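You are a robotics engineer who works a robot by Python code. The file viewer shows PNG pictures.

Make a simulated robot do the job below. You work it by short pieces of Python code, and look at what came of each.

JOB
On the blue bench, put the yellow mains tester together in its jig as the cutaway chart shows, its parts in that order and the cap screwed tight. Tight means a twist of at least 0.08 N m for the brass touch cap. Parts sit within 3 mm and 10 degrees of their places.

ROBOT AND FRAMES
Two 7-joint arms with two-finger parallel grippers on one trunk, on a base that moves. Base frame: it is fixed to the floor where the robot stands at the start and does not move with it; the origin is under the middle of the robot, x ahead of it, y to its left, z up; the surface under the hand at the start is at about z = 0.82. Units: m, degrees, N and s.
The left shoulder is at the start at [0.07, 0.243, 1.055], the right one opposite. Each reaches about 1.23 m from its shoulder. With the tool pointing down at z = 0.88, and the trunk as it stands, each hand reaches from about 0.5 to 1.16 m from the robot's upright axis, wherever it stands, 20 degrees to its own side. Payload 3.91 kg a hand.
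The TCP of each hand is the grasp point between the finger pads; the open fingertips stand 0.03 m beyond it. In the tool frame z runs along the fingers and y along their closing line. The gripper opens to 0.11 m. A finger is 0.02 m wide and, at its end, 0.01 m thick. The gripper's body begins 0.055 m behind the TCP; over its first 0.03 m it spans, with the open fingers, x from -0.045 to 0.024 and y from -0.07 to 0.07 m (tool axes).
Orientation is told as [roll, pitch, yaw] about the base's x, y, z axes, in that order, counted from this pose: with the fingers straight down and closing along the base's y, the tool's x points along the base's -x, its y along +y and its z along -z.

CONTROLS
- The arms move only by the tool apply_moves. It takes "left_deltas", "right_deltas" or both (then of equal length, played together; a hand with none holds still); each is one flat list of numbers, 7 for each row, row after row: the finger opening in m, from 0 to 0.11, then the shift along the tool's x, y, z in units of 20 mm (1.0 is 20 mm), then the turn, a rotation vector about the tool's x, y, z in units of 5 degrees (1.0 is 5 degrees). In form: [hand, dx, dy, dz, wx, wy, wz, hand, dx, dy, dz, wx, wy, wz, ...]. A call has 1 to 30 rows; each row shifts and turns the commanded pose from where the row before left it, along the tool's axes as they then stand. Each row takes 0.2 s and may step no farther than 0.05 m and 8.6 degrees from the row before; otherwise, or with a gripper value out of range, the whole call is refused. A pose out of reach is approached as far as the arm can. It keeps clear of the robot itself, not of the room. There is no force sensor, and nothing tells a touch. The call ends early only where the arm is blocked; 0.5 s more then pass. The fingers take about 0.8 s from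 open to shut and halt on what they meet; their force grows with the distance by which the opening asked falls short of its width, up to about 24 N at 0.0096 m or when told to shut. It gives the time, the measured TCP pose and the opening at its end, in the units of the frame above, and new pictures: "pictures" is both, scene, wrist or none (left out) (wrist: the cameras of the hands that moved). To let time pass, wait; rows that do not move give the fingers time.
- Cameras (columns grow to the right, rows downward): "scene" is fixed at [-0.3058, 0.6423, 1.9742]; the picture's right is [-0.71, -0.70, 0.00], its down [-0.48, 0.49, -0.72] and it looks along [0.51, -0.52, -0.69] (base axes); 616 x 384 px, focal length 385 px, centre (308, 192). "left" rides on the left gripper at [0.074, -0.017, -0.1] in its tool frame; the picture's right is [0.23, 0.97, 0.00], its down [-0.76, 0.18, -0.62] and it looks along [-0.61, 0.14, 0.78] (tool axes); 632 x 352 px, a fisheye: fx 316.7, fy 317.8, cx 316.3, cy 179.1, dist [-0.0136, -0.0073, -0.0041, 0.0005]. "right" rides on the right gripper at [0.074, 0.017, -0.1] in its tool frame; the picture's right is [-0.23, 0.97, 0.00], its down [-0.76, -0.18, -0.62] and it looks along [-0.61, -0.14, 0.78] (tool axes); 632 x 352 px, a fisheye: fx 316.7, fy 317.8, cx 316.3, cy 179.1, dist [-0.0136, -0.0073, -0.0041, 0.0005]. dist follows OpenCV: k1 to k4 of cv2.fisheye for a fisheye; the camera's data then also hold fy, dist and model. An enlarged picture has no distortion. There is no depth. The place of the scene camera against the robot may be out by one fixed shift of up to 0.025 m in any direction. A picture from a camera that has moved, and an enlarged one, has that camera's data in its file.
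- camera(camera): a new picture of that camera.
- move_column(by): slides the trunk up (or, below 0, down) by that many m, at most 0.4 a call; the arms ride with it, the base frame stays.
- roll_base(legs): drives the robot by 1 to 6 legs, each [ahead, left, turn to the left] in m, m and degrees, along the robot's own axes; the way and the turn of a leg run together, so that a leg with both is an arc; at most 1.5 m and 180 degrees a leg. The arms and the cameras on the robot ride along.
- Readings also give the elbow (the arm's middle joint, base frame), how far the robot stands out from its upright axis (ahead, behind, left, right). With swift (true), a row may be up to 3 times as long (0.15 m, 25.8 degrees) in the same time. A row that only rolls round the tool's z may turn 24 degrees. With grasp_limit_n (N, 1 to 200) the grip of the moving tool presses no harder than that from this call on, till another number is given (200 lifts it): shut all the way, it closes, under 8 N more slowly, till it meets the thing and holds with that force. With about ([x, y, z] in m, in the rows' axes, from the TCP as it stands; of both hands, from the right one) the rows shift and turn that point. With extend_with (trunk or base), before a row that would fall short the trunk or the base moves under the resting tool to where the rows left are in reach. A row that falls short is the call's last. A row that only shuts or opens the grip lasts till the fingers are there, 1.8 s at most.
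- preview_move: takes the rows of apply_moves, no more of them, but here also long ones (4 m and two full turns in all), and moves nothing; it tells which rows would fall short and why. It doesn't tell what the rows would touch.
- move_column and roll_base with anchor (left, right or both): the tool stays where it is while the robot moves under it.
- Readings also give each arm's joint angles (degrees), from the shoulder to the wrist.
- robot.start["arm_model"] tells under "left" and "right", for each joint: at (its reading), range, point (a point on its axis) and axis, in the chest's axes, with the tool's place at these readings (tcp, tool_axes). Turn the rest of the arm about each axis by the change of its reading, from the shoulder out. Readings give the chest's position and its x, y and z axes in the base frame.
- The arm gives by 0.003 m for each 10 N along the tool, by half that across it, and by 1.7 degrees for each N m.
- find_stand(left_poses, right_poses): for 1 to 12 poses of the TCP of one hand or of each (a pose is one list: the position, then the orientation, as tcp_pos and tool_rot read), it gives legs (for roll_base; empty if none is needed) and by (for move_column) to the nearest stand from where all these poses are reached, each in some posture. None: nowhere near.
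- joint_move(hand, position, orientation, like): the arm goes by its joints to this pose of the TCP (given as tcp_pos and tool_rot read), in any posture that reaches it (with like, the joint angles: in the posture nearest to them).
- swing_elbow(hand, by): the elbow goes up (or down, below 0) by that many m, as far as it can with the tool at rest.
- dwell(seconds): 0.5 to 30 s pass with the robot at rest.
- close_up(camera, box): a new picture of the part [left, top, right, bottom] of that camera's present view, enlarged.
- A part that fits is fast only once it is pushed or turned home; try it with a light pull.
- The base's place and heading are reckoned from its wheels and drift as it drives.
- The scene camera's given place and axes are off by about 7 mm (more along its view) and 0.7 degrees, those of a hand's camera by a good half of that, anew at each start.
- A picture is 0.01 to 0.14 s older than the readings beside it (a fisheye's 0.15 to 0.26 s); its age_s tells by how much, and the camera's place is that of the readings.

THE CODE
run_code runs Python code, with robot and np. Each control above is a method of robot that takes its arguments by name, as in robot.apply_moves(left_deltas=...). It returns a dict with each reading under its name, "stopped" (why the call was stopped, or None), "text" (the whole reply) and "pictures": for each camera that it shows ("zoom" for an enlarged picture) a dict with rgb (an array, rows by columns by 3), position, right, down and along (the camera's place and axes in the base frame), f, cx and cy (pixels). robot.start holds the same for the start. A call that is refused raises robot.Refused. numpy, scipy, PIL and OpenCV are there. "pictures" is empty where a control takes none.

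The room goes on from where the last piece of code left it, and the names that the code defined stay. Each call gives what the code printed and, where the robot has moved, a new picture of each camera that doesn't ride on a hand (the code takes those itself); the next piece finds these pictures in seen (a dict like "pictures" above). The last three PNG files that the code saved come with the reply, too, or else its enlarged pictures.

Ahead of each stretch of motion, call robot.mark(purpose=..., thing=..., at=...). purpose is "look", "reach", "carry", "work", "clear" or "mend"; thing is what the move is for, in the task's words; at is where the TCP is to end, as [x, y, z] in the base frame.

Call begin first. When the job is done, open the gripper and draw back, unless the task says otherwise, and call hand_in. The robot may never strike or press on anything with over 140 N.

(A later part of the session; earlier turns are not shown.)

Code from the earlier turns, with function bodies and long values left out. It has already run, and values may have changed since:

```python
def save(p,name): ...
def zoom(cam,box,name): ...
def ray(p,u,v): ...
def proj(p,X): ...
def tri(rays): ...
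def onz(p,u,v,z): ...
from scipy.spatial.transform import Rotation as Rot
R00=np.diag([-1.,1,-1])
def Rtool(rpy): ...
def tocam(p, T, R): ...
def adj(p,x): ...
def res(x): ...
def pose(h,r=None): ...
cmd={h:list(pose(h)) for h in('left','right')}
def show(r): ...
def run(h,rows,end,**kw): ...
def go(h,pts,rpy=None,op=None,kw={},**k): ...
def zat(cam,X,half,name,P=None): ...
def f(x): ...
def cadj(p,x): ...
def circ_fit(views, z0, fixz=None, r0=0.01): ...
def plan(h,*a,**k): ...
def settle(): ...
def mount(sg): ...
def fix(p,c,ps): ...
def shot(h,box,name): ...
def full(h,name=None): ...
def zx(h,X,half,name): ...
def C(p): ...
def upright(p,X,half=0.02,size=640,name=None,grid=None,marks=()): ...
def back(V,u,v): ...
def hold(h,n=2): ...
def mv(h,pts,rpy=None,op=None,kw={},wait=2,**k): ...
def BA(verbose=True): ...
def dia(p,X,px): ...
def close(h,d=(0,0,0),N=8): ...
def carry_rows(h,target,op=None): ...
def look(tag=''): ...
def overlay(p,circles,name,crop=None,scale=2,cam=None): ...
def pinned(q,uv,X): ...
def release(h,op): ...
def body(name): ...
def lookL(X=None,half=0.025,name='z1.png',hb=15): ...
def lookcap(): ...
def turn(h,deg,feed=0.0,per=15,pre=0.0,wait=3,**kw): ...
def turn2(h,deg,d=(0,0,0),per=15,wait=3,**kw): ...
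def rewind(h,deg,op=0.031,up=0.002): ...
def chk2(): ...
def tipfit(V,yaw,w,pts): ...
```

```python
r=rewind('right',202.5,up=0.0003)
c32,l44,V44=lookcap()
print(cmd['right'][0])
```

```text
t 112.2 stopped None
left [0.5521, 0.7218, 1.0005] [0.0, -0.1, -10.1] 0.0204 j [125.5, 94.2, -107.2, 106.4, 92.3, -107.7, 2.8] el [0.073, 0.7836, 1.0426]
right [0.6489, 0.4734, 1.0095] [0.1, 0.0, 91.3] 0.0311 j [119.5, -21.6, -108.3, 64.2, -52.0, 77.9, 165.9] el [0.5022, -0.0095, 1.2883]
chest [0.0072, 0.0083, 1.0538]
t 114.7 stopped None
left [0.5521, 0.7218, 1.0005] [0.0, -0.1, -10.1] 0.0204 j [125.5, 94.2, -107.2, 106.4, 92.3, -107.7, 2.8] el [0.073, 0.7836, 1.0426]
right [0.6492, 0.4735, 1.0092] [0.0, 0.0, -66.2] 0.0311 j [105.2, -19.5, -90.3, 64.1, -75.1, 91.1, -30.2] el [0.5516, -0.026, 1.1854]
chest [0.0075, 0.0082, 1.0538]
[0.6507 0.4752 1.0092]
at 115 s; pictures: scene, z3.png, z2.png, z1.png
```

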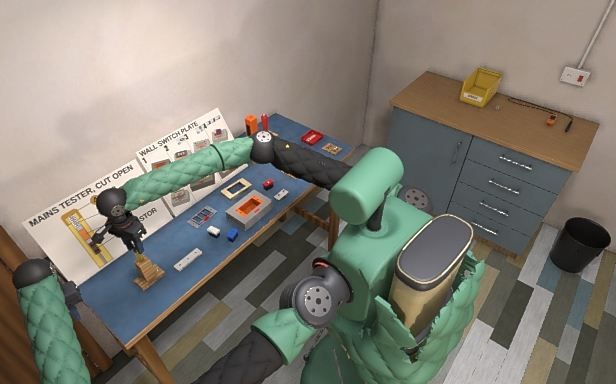

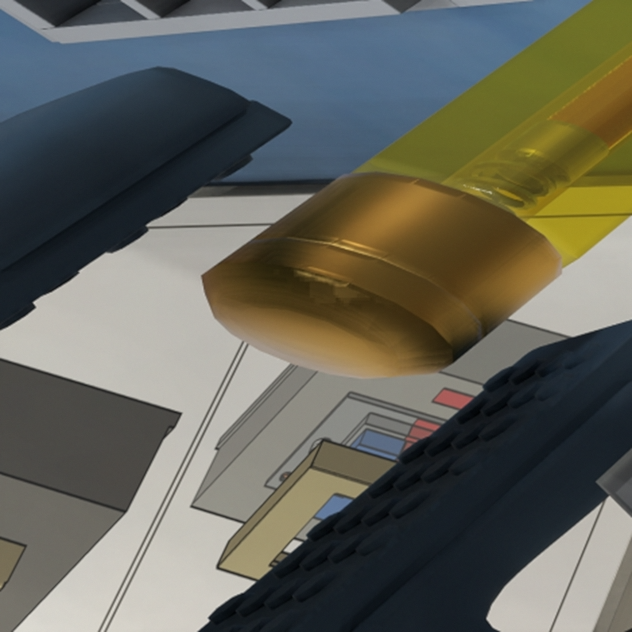

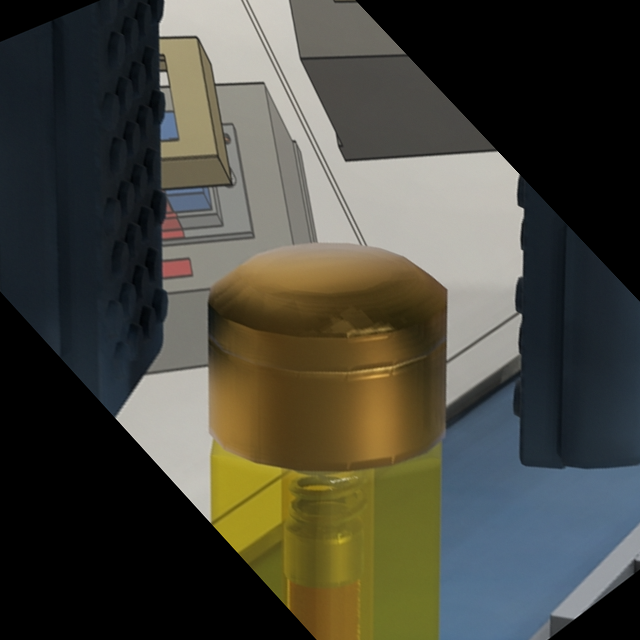

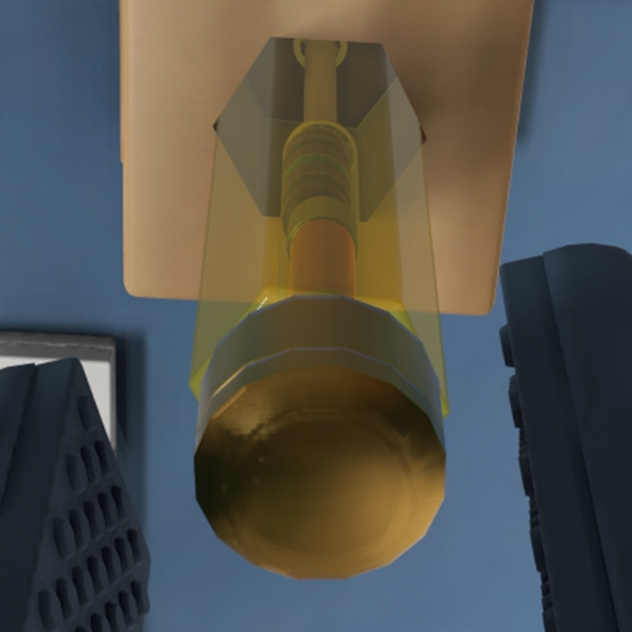

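```python
R=cmd['right'][1]
r=close('right',R@[0,0.0004,0],14)
r=run('right',hold('right',1),(cmd['right'][0],cmd['right'][1],0.0))
b13=shot('right',[285,110,345,150],'z3.png')
r=turn2('right',56,[0,0,-0.0004],per=10)
b14,V45=chk2()
```

```text
t 115.9 stopped None
left [0.5522, 0.7218, 1.0004] [0.0, -0.1, -10.1] 0.0204 j [125.5, 94.2, -107.2, 106.4, 92.3, -107.7, 2.8] el [0.073, 0.7836, 1.0426]
right [0.6483, 0.4732, 1.0084] [0.3, -0.1, -66.1] 0.0183 j [105.3, -19.3, -90.3, 64.4, -75.3, 90.7, -30.0] el [0.5512, -0.0295, 1.1859]
chest [0.0076, 0.0083, 1.0538]
t 116.2 stopped None
left [0.5521, 0.7217, 1.0005] [0.0, -0.1, -10.1] 0.0204 j [125.5, 94.2, -107.2, 106.4, 92.3, -107.7, 2.8] el [0.073, 0.7836, 1.0426]
right [0.6483, 0.4732, 1.0085] [0.3, -0.1, -66.1] 0.0183 j [105.3, -19.3, -90.3, 64.5, -75.3, 90.7, -30.0] el [0.5512, -0.0295, 1.1859]
chest [0.0076, 0.0082, 1.0538]
t 118.1 stopped None
left [0.5522, 0.7218, 1.0004] [0.0, -0.1, -10.1] 0.0204 j [125.5, 94.2, -107.2, 106.4, 92.3, -107.8, 2.8] el [0.0726, 0.7832, 1.0455]
right [0.6472, 0.474, 1.0091] [0.2, 0.1, -122.1] 0.0183 j [108.6, -19.6, -94.4, 64.3, -70.3, 87.8, 25.2] el [0.5421, -0.025, 1.2097]
chest [0.009, 0.0078, 1.0545]
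at 118 s; pictures: scene, z3.png, z2.png, z1.png
```

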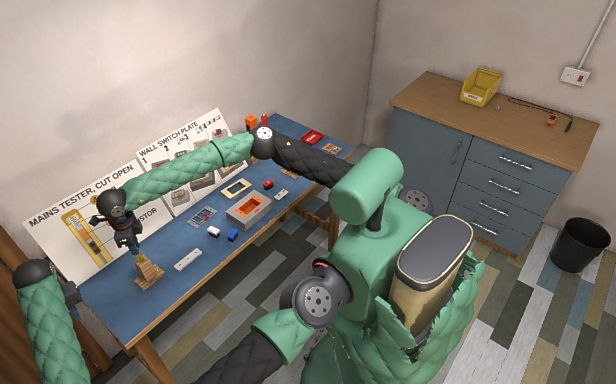

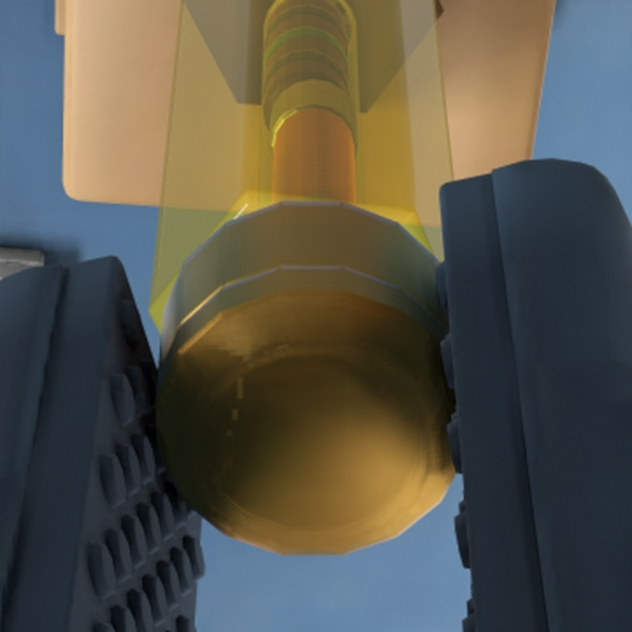

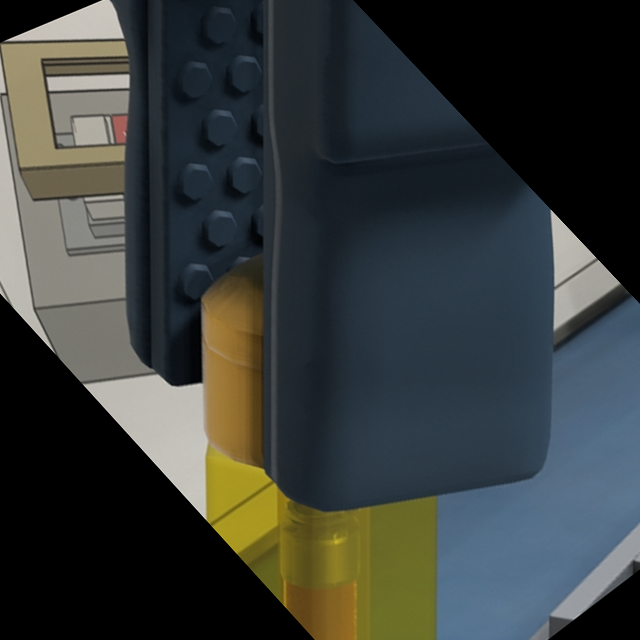

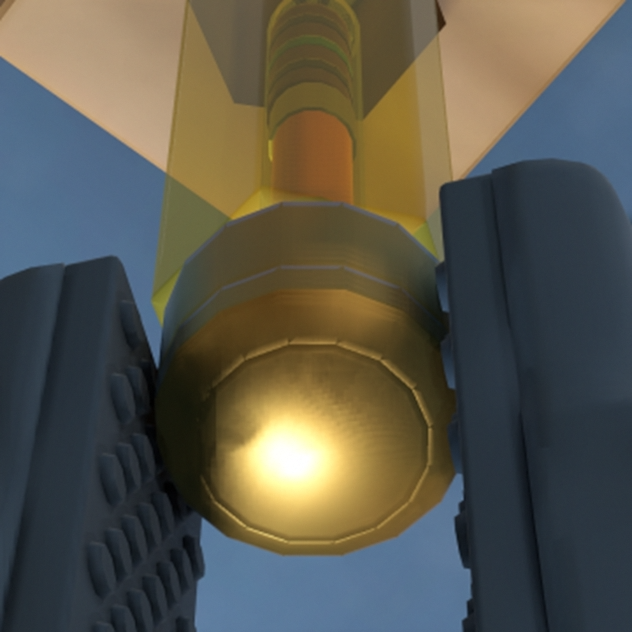

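```python
r=turn2('right',56,per=10)
b15,V46=chk2()
```

```text
t 120.0 stopped None
left [0.5523, 0.7217, 1.0004] [0.0, -0.1, -10.1] 0.0204 j [125.5, 94.2, -107.2, 106.4, 92.3, -107.8, 2.8] el [0.0726, 0.7832, 1.0455]
right [0.6477, 0.4741, 1.009] [0.0, 0.0, -178.1] 0.0183 j [111.8, -19.9, -98.5, 64.3, -65.0, 84.6, 79.7] el [0.5342, -0.0226, 1.2322]
chest [0.0089, 0.0078, 1.0545]
at 120 s; pictures: scene, z2.png, z1.png
```

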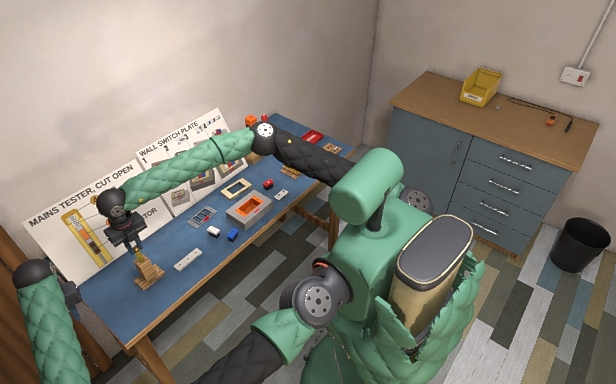

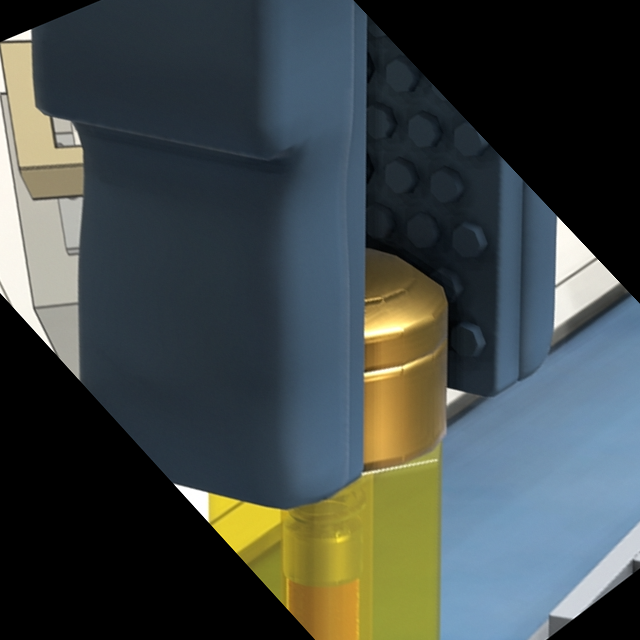

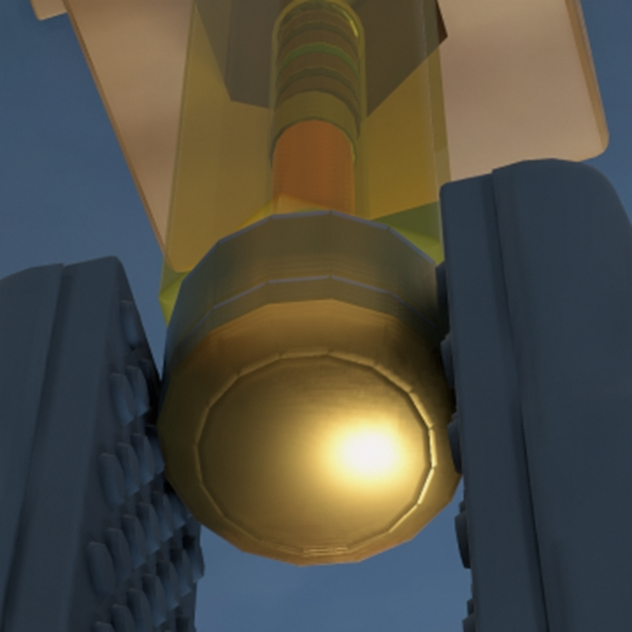

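```python
r=run('right',[0,0,0,0,0,0,0]*2,(cmd['right'][0],cmd['right'][1],0.0),grasp_limit_n=22)
b16=shot('right',[285,110,345,150],'z3.png')
r=turn2('right',32,per=6.5)
b17,V47=chk2()
print(Rot.from_matrix(cmd['right'][1]@R00.T).as_euler('xyz',degrees=True))
```

```text
t 120.5 stopped None
left [0.5522, 0.7218, 1.0005] [0.0, -0.1, -10.1] 0.0204 j [125.5, 94.2, -107.2, 106.4, 92.3, -107.8, 2.8] el [0.0726, 0.7832, 1.0455]
right [0.6476, 0.474, 1.009] [0.0, 0.1, -178.1] 0.018 j [111.8, -19.9, -98.5, 64.3, -65.0, 84.6, 79.6] el [0.5342, -0.0226, 1.2322]
chest [0.009, 0.0079, 1.0545]
t 122.2 stopped None
left [0.5521, 0.7216, 1.0005] [0.0, -0.1, -10.1] 0.0204 j [125.5, 94.2, -107.2, 106.4, 92.3, -107.8, 2.8] el [0.0726, 0.7832, 1.0455]
right [0.6501, 0.4745, 1.0082] [0.1, 0.2, 149.9] 0.0178 j [114.1, -20.4, -101.4, 64.0, -61.4, 82.8, 110.5] el [0.5253, -0.0214, 1.2478]
chest [0.0087, 0.0075, 1.0545]
[  0.   0. 150.]
at 122 s; pictures: scene, z3.png, z2.png, z1.png
```

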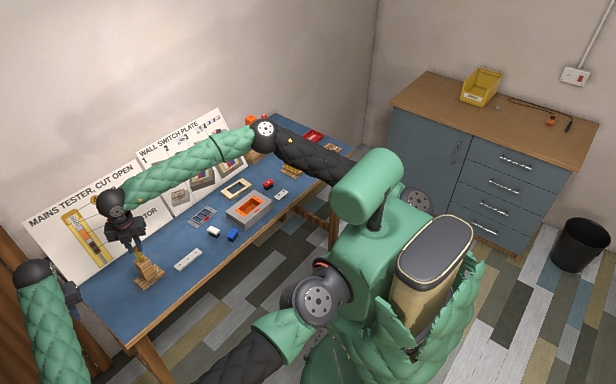

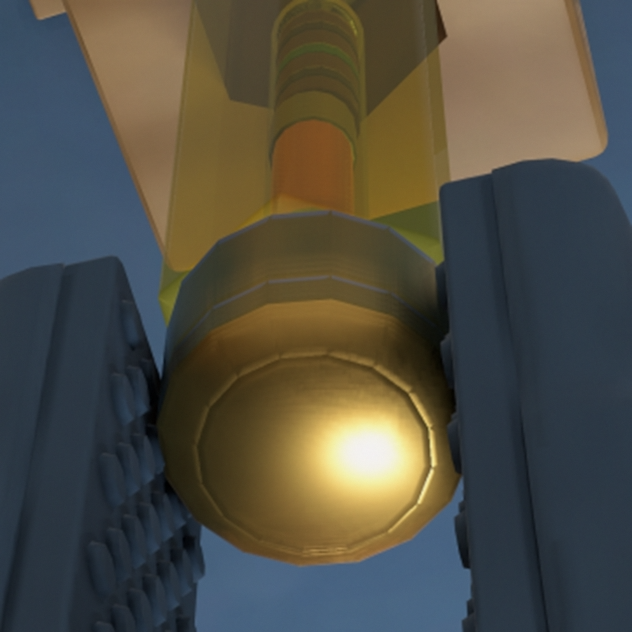

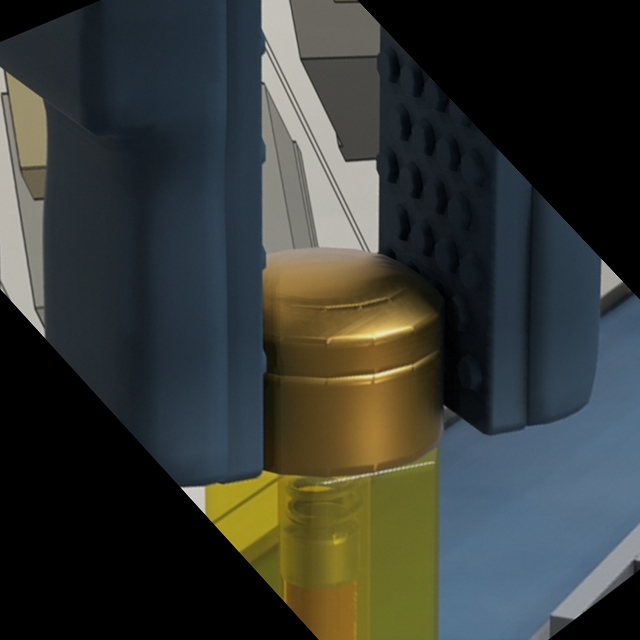

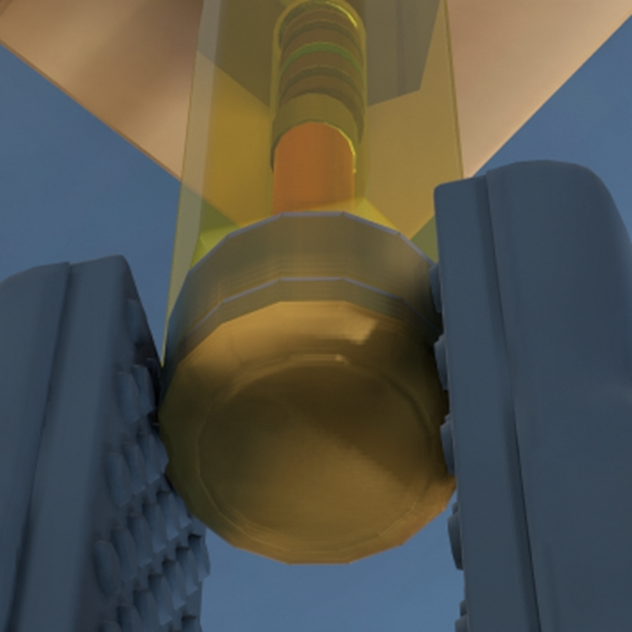

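```python
robot.mark(purpose='clear',thing='brass touch cap',at=[0.665,0.33,1.13])
r=release('right',0.036)
P=cmd['right'][0]
r=mv('right',[P+[0,0,0.035],[0.655,0.43,1.095],[0.665,0.33,1.13]],None,0.11,opspan=(0.35,0.9),step=0.035)
pl=zx('left',[0.6486,0.4744,0.955],26,'z1.png'); VF=upright(pl,[0.6486,0.4744,0.955],0.045,720,'z1.png')
sf=zoom('scene',[120,225,220,300],'z2.png')
sf2=zoom('scene',[180,100,350,250],'z3.png')
```

```text
t 123.2 stopped None
left [0.5521, 0.7217, 1.0006] [0.0, -0.1, -10.1] 0.0204 j [125.5, 94.2, -107.2, 106.4, 92.3, -107.8, 2.8] el [0.0726, 0.7832, 1.0455]
right [0.65, 0.4747, 1.0087] [0.1, 0.2, 149.9] 0.0357 j [114.1, -20.5, -101.4, 63.9, -61.3, 82.9, 110.5] el [0.5246, -0.0199, 1.2484]
chest [0.0088, 0.0078, 1.0545]
t 125.6 stopped None
left [0.5522, 0.7238, 1.001] [0.0, -0.1, -10.1] 0.0204 j [125.4, 94.2, -107.3, 106.2, 92.3, -107.6, 2.6] el [0.0738, 0.7823, 1.0435]
right [0.663, 0.3299, 1.1284] [0.0, 0.4, 149.8] 0.11 j [121.0, -4.4, -97.6, 78.1, -58.4, 87.1, 109.8] el [0.5314, -0.1642, 1.3284]
chest [0.0077, 0.0074, 1.0554]
at 126 s; pictures: scene, z1.png, z2.png, z3.png
```

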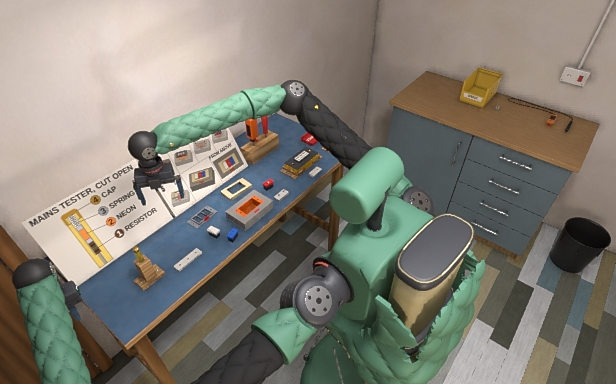

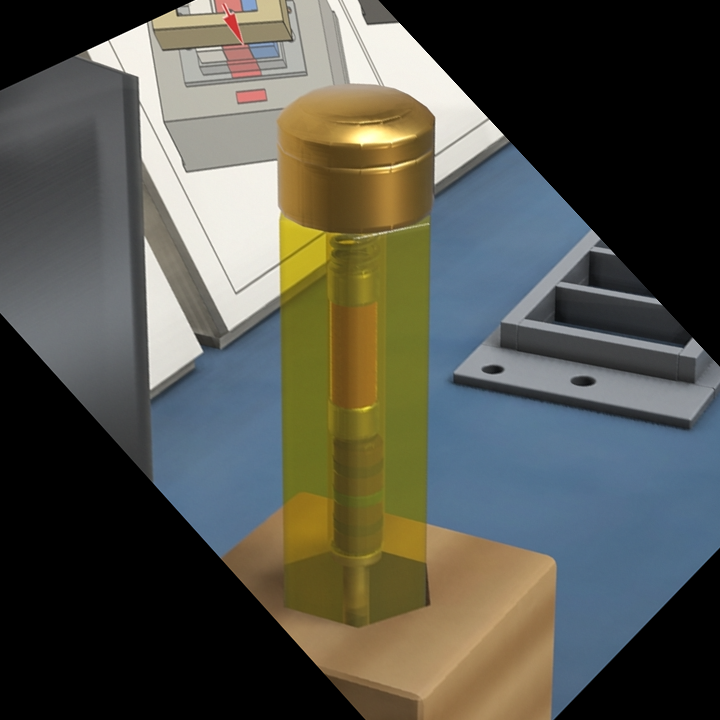

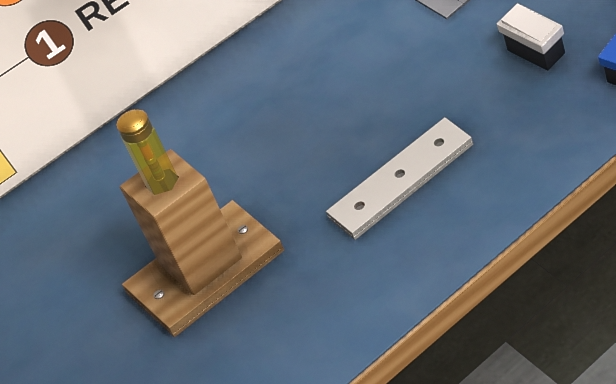

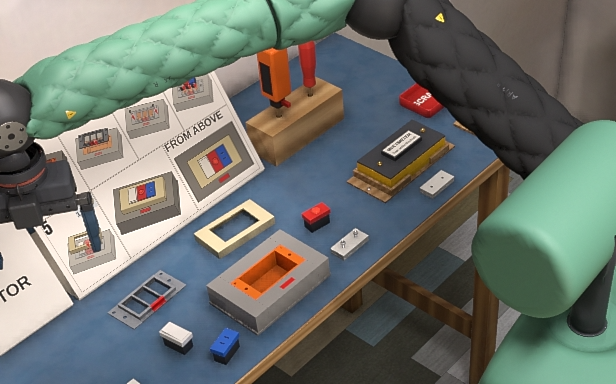

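Request:
hand_in()

```text
Handed in.
```

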